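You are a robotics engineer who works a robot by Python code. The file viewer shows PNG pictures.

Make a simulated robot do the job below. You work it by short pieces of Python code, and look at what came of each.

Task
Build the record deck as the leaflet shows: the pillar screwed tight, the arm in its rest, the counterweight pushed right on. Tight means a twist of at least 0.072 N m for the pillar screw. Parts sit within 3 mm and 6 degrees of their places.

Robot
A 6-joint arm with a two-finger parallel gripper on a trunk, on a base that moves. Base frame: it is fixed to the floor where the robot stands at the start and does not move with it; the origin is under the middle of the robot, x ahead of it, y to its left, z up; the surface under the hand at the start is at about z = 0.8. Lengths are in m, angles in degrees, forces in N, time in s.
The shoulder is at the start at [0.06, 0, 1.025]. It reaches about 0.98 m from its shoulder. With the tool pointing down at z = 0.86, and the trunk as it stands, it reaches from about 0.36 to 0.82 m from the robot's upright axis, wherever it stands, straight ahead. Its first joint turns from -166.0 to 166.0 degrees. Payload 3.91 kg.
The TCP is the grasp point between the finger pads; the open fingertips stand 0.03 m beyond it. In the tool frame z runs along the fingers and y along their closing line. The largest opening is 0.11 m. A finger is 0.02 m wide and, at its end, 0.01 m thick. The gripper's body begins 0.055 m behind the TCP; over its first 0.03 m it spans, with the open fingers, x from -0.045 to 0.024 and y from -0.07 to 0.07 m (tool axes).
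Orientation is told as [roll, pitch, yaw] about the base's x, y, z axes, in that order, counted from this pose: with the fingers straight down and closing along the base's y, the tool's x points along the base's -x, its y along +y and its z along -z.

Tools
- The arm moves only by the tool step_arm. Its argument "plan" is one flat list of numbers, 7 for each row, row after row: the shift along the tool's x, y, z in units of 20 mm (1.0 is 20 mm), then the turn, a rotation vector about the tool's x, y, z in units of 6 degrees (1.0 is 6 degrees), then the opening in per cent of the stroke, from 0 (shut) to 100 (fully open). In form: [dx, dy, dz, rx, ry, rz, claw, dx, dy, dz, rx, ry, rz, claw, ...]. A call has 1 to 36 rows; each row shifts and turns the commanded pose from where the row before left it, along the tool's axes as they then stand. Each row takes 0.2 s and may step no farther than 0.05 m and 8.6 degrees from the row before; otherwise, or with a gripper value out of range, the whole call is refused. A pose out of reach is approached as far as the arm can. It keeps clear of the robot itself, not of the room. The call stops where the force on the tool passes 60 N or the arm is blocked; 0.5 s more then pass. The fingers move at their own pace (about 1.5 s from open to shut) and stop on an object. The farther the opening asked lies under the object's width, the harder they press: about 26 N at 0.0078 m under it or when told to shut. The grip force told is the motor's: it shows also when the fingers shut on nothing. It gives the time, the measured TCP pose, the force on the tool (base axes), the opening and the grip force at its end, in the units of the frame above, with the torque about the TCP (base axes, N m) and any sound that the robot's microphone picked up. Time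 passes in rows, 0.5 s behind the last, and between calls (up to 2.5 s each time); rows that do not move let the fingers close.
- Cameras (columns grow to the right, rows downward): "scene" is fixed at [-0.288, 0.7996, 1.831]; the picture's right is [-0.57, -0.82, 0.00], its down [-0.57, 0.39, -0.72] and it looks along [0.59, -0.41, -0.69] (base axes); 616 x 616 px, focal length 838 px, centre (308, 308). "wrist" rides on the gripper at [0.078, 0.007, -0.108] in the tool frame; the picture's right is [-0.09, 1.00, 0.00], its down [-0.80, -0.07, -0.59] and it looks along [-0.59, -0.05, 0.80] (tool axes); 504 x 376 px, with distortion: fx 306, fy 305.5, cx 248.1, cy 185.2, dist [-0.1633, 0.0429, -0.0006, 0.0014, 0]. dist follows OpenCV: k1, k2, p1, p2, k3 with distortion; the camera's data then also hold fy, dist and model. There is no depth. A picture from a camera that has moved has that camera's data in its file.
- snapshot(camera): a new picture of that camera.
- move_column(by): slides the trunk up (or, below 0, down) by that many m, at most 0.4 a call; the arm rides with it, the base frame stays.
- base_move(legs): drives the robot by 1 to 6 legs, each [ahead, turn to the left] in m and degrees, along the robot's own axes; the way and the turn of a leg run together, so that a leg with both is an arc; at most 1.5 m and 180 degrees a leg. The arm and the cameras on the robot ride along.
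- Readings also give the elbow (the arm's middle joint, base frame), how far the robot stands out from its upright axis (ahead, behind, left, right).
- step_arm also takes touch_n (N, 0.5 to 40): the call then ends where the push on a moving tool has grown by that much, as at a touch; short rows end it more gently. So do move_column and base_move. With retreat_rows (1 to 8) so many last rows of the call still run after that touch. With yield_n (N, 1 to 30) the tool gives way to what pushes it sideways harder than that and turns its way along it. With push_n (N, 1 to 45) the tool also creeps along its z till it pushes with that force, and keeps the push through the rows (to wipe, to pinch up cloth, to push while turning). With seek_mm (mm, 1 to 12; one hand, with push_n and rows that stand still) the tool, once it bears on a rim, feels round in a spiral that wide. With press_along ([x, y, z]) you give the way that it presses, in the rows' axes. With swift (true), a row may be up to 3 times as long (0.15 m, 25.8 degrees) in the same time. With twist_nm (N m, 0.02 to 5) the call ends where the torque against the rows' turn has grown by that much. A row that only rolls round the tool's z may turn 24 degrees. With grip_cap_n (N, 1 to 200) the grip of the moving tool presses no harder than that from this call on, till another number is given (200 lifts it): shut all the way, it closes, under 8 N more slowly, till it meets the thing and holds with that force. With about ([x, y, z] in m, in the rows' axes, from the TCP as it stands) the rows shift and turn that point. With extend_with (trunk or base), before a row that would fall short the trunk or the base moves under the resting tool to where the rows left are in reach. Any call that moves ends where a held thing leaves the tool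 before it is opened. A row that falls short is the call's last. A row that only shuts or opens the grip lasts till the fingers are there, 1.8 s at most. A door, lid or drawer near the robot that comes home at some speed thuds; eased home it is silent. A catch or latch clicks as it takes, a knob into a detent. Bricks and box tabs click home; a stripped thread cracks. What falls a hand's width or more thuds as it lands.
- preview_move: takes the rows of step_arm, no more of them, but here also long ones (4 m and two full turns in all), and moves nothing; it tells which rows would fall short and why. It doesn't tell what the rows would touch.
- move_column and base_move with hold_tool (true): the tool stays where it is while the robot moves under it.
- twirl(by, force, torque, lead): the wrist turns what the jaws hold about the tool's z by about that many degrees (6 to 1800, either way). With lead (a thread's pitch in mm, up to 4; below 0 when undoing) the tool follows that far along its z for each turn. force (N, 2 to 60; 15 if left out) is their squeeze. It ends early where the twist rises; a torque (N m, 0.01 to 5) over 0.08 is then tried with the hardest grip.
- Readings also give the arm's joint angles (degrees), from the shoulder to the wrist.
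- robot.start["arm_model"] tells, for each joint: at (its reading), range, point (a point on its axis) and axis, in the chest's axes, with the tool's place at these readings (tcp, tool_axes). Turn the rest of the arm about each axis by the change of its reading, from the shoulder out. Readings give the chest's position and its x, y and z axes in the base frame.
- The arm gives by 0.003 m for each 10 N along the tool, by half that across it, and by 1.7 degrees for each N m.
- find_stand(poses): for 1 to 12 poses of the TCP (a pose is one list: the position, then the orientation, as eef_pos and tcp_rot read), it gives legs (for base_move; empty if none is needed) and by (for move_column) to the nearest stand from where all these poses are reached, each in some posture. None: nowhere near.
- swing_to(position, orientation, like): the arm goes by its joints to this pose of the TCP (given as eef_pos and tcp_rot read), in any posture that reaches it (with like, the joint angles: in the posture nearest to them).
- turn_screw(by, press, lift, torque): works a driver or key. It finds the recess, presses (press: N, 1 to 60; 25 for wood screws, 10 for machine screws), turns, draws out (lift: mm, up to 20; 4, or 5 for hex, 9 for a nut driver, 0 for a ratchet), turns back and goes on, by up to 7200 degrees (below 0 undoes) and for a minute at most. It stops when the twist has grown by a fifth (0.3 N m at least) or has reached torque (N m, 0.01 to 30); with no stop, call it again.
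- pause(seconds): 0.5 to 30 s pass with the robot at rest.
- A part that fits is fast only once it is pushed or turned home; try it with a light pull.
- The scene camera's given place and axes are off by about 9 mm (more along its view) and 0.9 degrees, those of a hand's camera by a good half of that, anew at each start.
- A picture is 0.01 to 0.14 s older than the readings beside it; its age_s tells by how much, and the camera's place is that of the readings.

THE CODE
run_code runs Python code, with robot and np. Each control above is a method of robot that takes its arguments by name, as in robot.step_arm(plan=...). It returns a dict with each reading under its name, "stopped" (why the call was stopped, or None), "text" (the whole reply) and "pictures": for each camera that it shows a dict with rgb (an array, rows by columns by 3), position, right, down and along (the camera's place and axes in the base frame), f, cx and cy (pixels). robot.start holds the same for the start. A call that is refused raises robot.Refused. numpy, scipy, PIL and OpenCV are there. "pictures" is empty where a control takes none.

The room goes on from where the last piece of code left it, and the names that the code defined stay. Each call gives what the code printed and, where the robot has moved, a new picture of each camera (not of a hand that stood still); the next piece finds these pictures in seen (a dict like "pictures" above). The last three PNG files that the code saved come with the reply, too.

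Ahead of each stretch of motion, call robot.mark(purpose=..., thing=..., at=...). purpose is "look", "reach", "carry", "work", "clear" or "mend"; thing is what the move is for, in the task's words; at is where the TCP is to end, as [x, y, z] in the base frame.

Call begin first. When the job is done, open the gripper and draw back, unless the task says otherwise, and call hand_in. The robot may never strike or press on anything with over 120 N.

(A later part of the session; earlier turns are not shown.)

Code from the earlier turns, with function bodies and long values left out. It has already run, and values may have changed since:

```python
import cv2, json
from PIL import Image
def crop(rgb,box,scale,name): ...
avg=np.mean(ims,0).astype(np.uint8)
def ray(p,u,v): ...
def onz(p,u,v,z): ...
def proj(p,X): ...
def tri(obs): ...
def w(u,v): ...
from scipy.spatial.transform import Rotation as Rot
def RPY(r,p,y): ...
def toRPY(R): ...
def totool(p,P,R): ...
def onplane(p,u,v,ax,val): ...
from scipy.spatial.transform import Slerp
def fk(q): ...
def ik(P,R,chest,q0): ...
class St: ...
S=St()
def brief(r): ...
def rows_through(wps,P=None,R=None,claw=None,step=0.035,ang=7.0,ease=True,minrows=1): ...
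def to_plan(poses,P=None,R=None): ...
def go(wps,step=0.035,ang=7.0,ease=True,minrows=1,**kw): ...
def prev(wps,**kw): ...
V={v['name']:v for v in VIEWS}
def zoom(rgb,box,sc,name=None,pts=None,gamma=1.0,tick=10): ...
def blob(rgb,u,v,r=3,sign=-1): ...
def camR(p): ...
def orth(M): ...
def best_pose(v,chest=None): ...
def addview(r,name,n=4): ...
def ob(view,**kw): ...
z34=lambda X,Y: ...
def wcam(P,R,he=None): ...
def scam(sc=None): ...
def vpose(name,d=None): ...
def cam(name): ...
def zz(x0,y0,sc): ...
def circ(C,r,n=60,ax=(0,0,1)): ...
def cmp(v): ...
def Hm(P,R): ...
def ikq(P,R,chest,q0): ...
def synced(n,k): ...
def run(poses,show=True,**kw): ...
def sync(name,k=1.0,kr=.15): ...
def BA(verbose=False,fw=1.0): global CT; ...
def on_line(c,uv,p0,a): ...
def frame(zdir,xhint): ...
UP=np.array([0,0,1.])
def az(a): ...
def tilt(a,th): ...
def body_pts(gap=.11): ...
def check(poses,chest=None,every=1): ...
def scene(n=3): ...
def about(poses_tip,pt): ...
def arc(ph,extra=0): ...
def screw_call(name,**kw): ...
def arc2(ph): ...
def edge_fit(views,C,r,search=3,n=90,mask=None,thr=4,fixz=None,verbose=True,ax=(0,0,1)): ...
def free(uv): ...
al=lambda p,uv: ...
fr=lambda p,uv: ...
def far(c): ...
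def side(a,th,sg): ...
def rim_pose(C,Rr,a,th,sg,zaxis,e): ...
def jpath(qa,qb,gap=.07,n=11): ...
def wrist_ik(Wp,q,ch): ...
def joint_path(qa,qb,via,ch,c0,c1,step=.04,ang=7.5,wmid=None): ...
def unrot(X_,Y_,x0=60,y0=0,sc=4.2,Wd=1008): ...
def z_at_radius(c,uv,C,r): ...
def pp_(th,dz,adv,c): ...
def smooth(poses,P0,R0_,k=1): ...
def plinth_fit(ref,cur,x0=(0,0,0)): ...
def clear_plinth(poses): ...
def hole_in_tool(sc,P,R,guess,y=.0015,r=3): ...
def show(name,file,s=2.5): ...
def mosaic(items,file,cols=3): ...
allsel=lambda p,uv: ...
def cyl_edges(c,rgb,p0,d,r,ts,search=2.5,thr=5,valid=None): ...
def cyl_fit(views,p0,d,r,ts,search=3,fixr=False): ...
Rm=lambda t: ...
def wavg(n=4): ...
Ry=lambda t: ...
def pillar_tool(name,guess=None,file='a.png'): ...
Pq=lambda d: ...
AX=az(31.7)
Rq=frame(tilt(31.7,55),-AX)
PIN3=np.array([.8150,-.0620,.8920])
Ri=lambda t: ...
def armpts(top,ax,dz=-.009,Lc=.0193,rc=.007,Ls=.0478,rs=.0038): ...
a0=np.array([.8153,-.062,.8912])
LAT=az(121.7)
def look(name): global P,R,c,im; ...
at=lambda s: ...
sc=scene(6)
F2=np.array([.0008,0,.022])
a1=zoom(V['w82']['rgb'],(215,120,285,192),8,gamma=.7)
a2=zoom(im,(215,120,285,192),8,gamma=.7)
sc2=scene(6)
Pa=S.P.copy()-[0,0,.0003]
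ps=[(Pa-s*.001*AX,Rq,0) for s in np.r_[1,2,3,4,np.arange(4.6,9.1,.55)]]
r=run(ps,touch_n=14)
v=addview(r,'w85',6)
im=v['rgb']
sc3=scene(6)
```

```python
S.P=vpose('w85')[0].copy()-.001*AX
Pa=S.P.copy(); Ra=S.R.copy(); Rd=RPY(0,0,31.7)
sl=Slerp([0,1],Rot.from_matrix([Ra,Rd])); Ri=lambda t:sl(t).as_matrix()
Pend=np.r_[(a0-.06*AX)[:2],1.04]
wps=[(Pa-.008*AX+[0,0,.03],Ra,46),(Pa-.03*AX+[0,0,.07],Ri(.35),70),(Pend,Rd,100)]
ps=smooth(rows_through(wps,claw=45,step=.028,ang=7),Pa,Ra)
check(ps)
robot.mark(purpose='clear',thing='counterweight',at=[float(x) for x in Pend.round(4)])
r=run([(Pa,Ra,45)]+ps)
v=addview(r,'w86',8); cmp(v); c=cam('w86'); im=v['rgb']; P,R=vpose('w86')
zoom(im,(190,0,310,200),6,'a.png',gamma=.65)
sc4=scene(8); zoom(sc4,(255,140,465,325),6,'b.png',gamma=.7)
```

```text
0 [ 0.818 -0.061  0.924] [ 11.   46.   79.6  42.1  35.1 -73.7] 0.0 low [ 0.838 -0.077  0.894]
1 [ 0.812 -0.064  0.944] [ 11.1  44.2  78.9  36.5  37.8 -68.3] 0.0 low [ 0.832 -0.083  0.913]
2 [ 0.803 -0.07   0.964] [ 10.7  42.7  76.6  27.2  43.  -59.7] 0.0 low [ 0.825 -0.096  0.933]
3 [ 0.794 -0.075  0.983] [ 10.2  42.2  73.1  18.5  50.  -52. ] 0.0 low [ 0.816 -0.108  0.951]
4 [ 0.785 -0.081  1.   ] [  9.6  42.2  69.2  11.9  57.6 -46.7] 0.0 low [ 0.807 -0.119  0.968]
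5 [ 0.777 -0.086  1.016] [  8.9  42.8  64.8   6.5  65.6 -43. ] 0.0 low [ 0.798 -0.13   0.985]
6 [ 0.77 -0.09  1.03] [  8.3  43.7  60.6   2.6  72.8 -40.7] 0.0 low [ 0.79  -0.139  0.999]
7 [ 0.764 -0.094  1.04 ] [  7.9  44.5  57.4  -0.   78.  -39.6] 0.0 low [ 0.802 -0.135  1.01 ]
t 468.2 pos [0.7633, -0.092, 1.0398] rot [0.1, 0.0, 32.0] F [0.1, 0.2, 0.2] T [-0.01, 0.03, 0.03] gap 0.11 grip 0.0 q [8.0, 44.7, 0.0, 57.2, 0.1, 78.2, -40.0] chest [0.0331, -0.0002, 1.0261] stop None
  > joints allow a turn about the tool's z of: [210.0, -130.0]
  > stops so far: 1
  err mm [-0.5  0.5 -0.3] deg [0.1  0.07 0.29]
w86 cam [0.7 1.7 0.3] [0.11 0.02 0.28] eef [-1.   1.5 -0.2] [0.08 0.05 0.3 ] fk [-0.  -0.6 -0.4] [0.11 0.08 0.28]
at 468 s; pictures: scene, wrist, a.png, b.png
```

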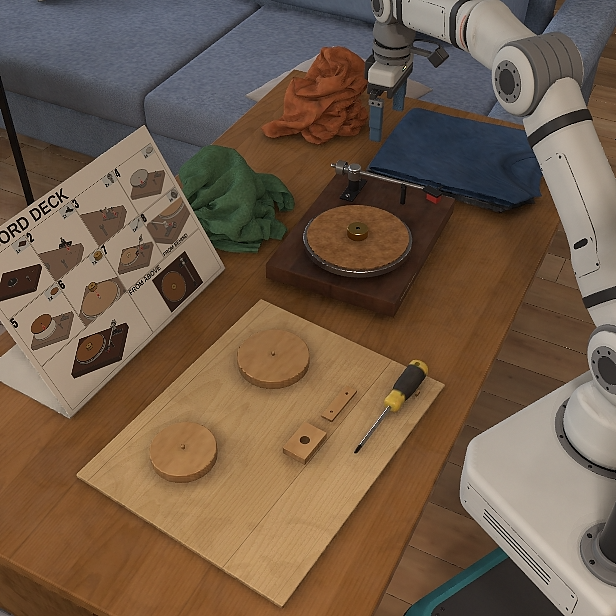

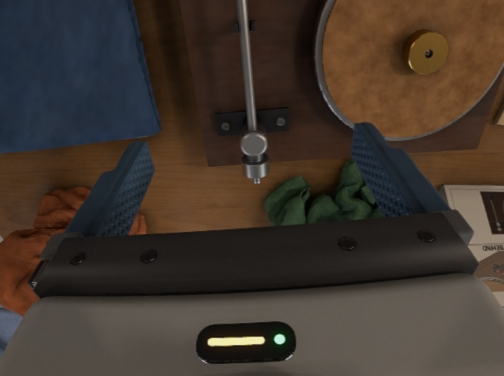

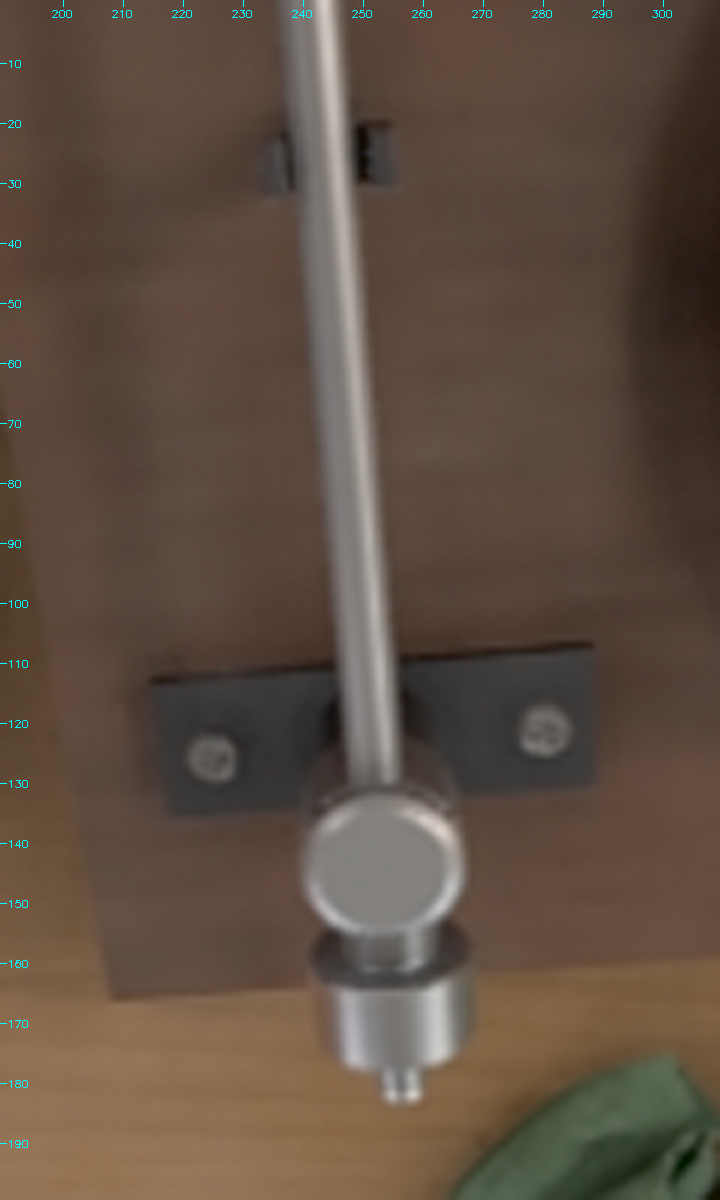

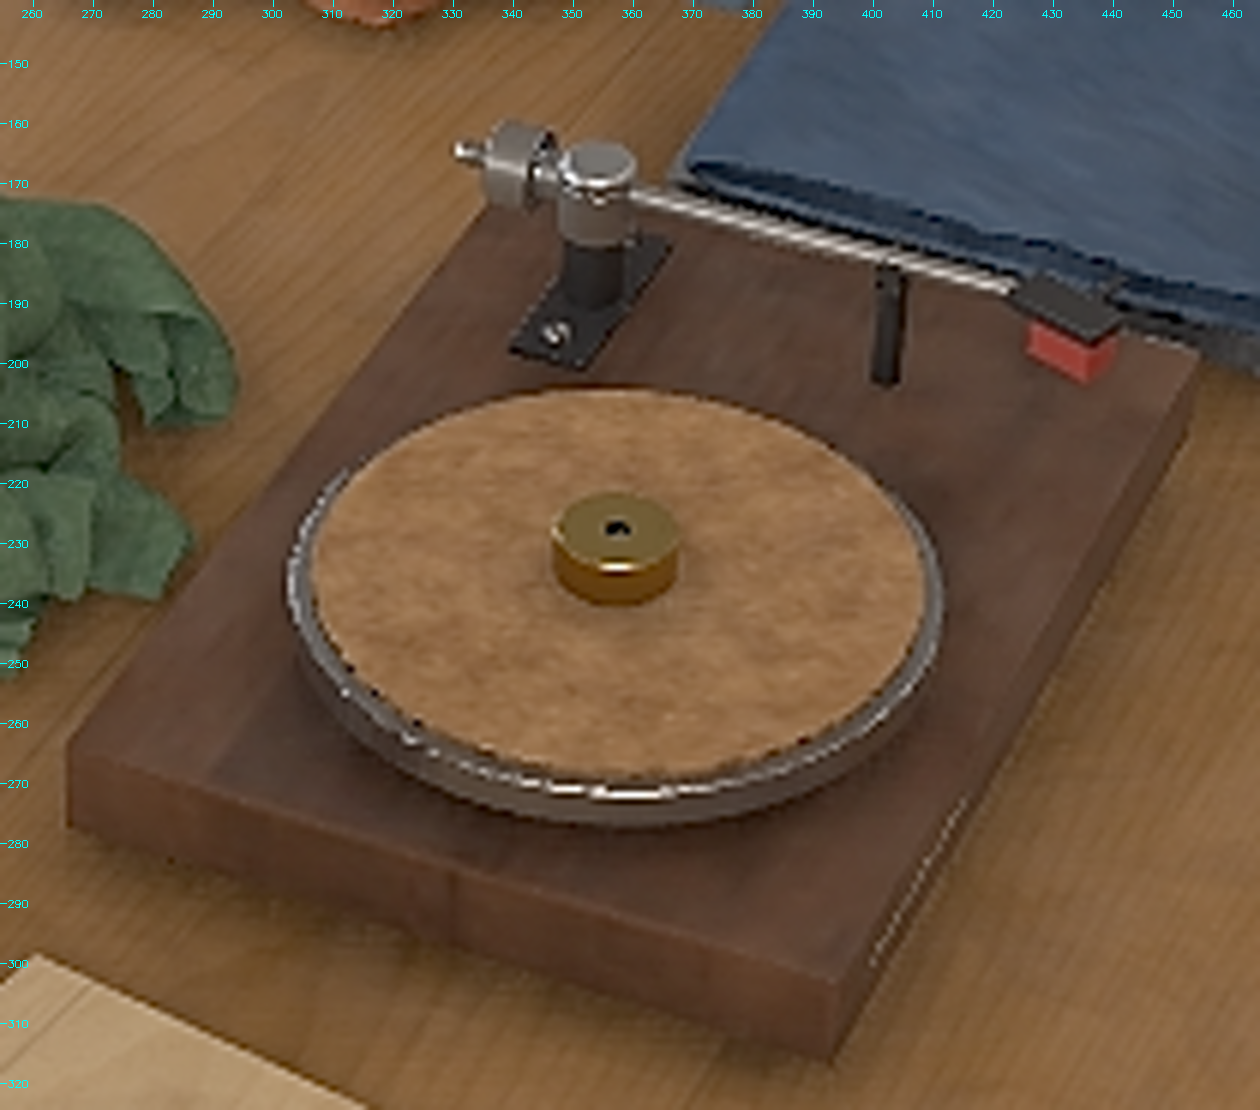

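```python
hh=edge_fit([(c,im,allsel)],np.r_[a0[:2],.9002],.0109,search=3,fixz=.9002); A=hh[:3]-[0,0,.009]
m,px=pillar_tool('w86',PIN3); print('hub-screws mid mm',((A-m)[:2]*1e3).round(1))
pts=np.vstack([proj(c,armpts(hh[:3],AX)),proj(c,circ(A+.0195*AX,.014,40,AX)),proj(c,circ(A+.0355*AX,.014,40,AX))])
zoom(im,(228,122,282,190),14,'a.png',gamma=.7,pts=pts)
cs=scam()
print('headshell patch shift vs before the counterweight',cv2.phaseCorrelate(sc[182:208,418:446].mean(2),sc4[182:208,418:446].mean(2)))
print('hub patch shift',cv2.phaseCorrelate(sc[175:205,335:370].mean(2),sc4[175:205,335:370].mean(2)))
av=avg if hasattr(avg,'shape') else avg['rgb']
Image.fromarray(np.hstack([av.astype(np.uint8),sc4])).save('b.png')
```

```text
circle [ 0.814  -0.0619  0.9002  0.0126] n 86 rms 0.11
screws px [[224.8, 126.3], [280.4, 121.4]] mid [ 0.8152 -0.0611  0.8514] len 0.0604 az 122.18
hub-screws mid mm [-1.2 -0.9]
headshell patch shift vs before the counterweight ((0.12594065892296236, 0.3706521119227215), 0.9288874331162565)
hub patch shift ((0.09312528252439733, 0.026525194079717096), 0.8960628160795434)
at 468 s; pictures: a.png, b.png
```

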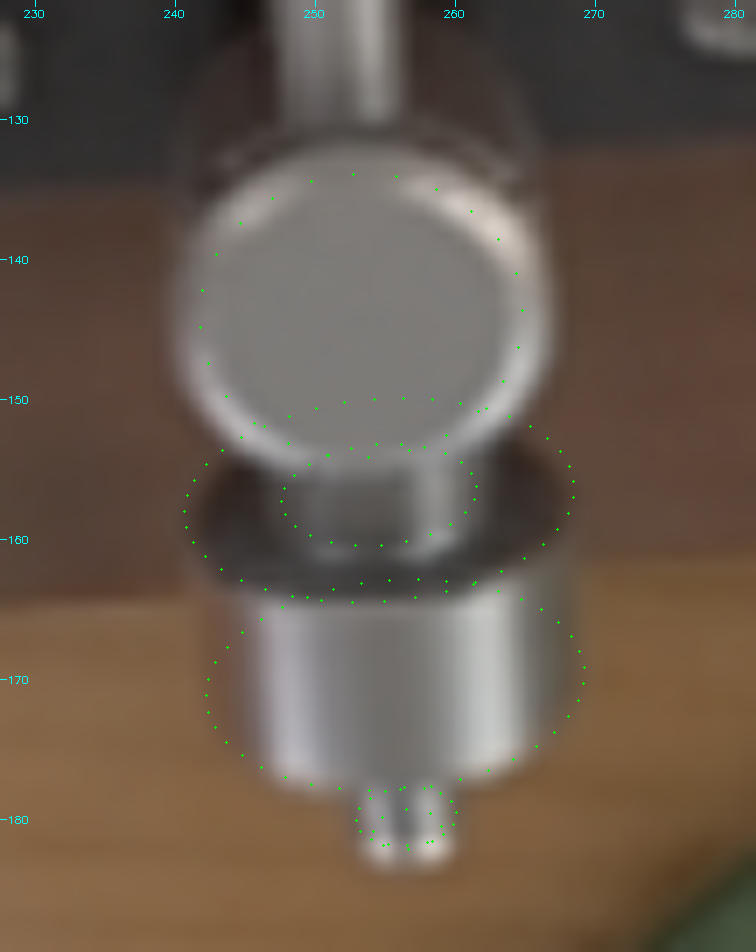

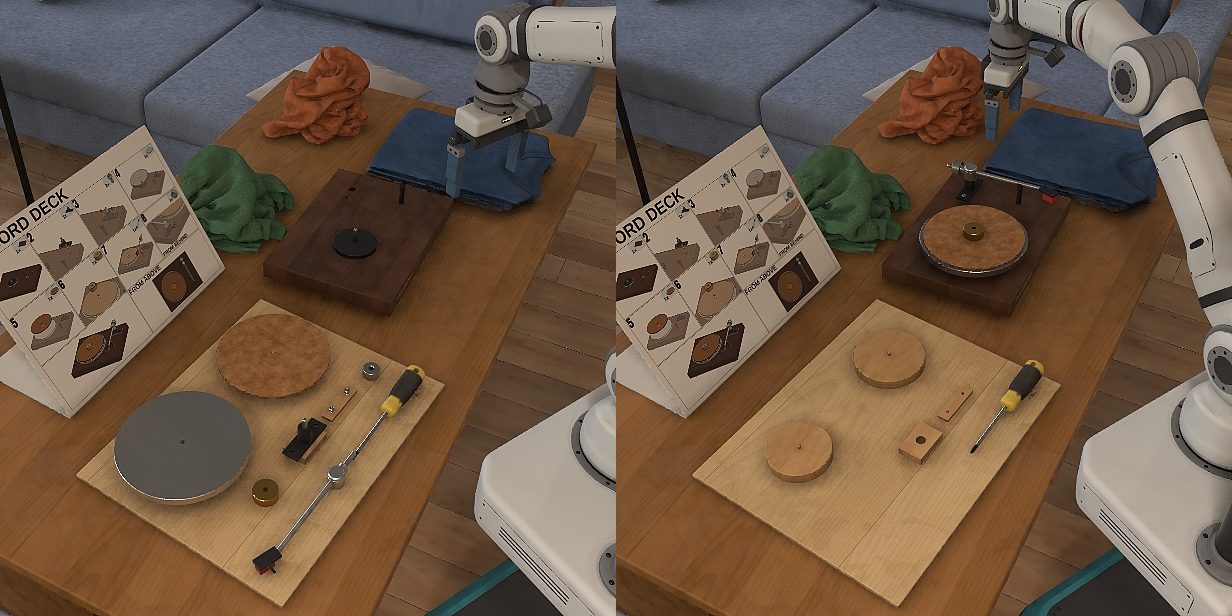

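Request:
hand_in()

```text
Handed in.
```

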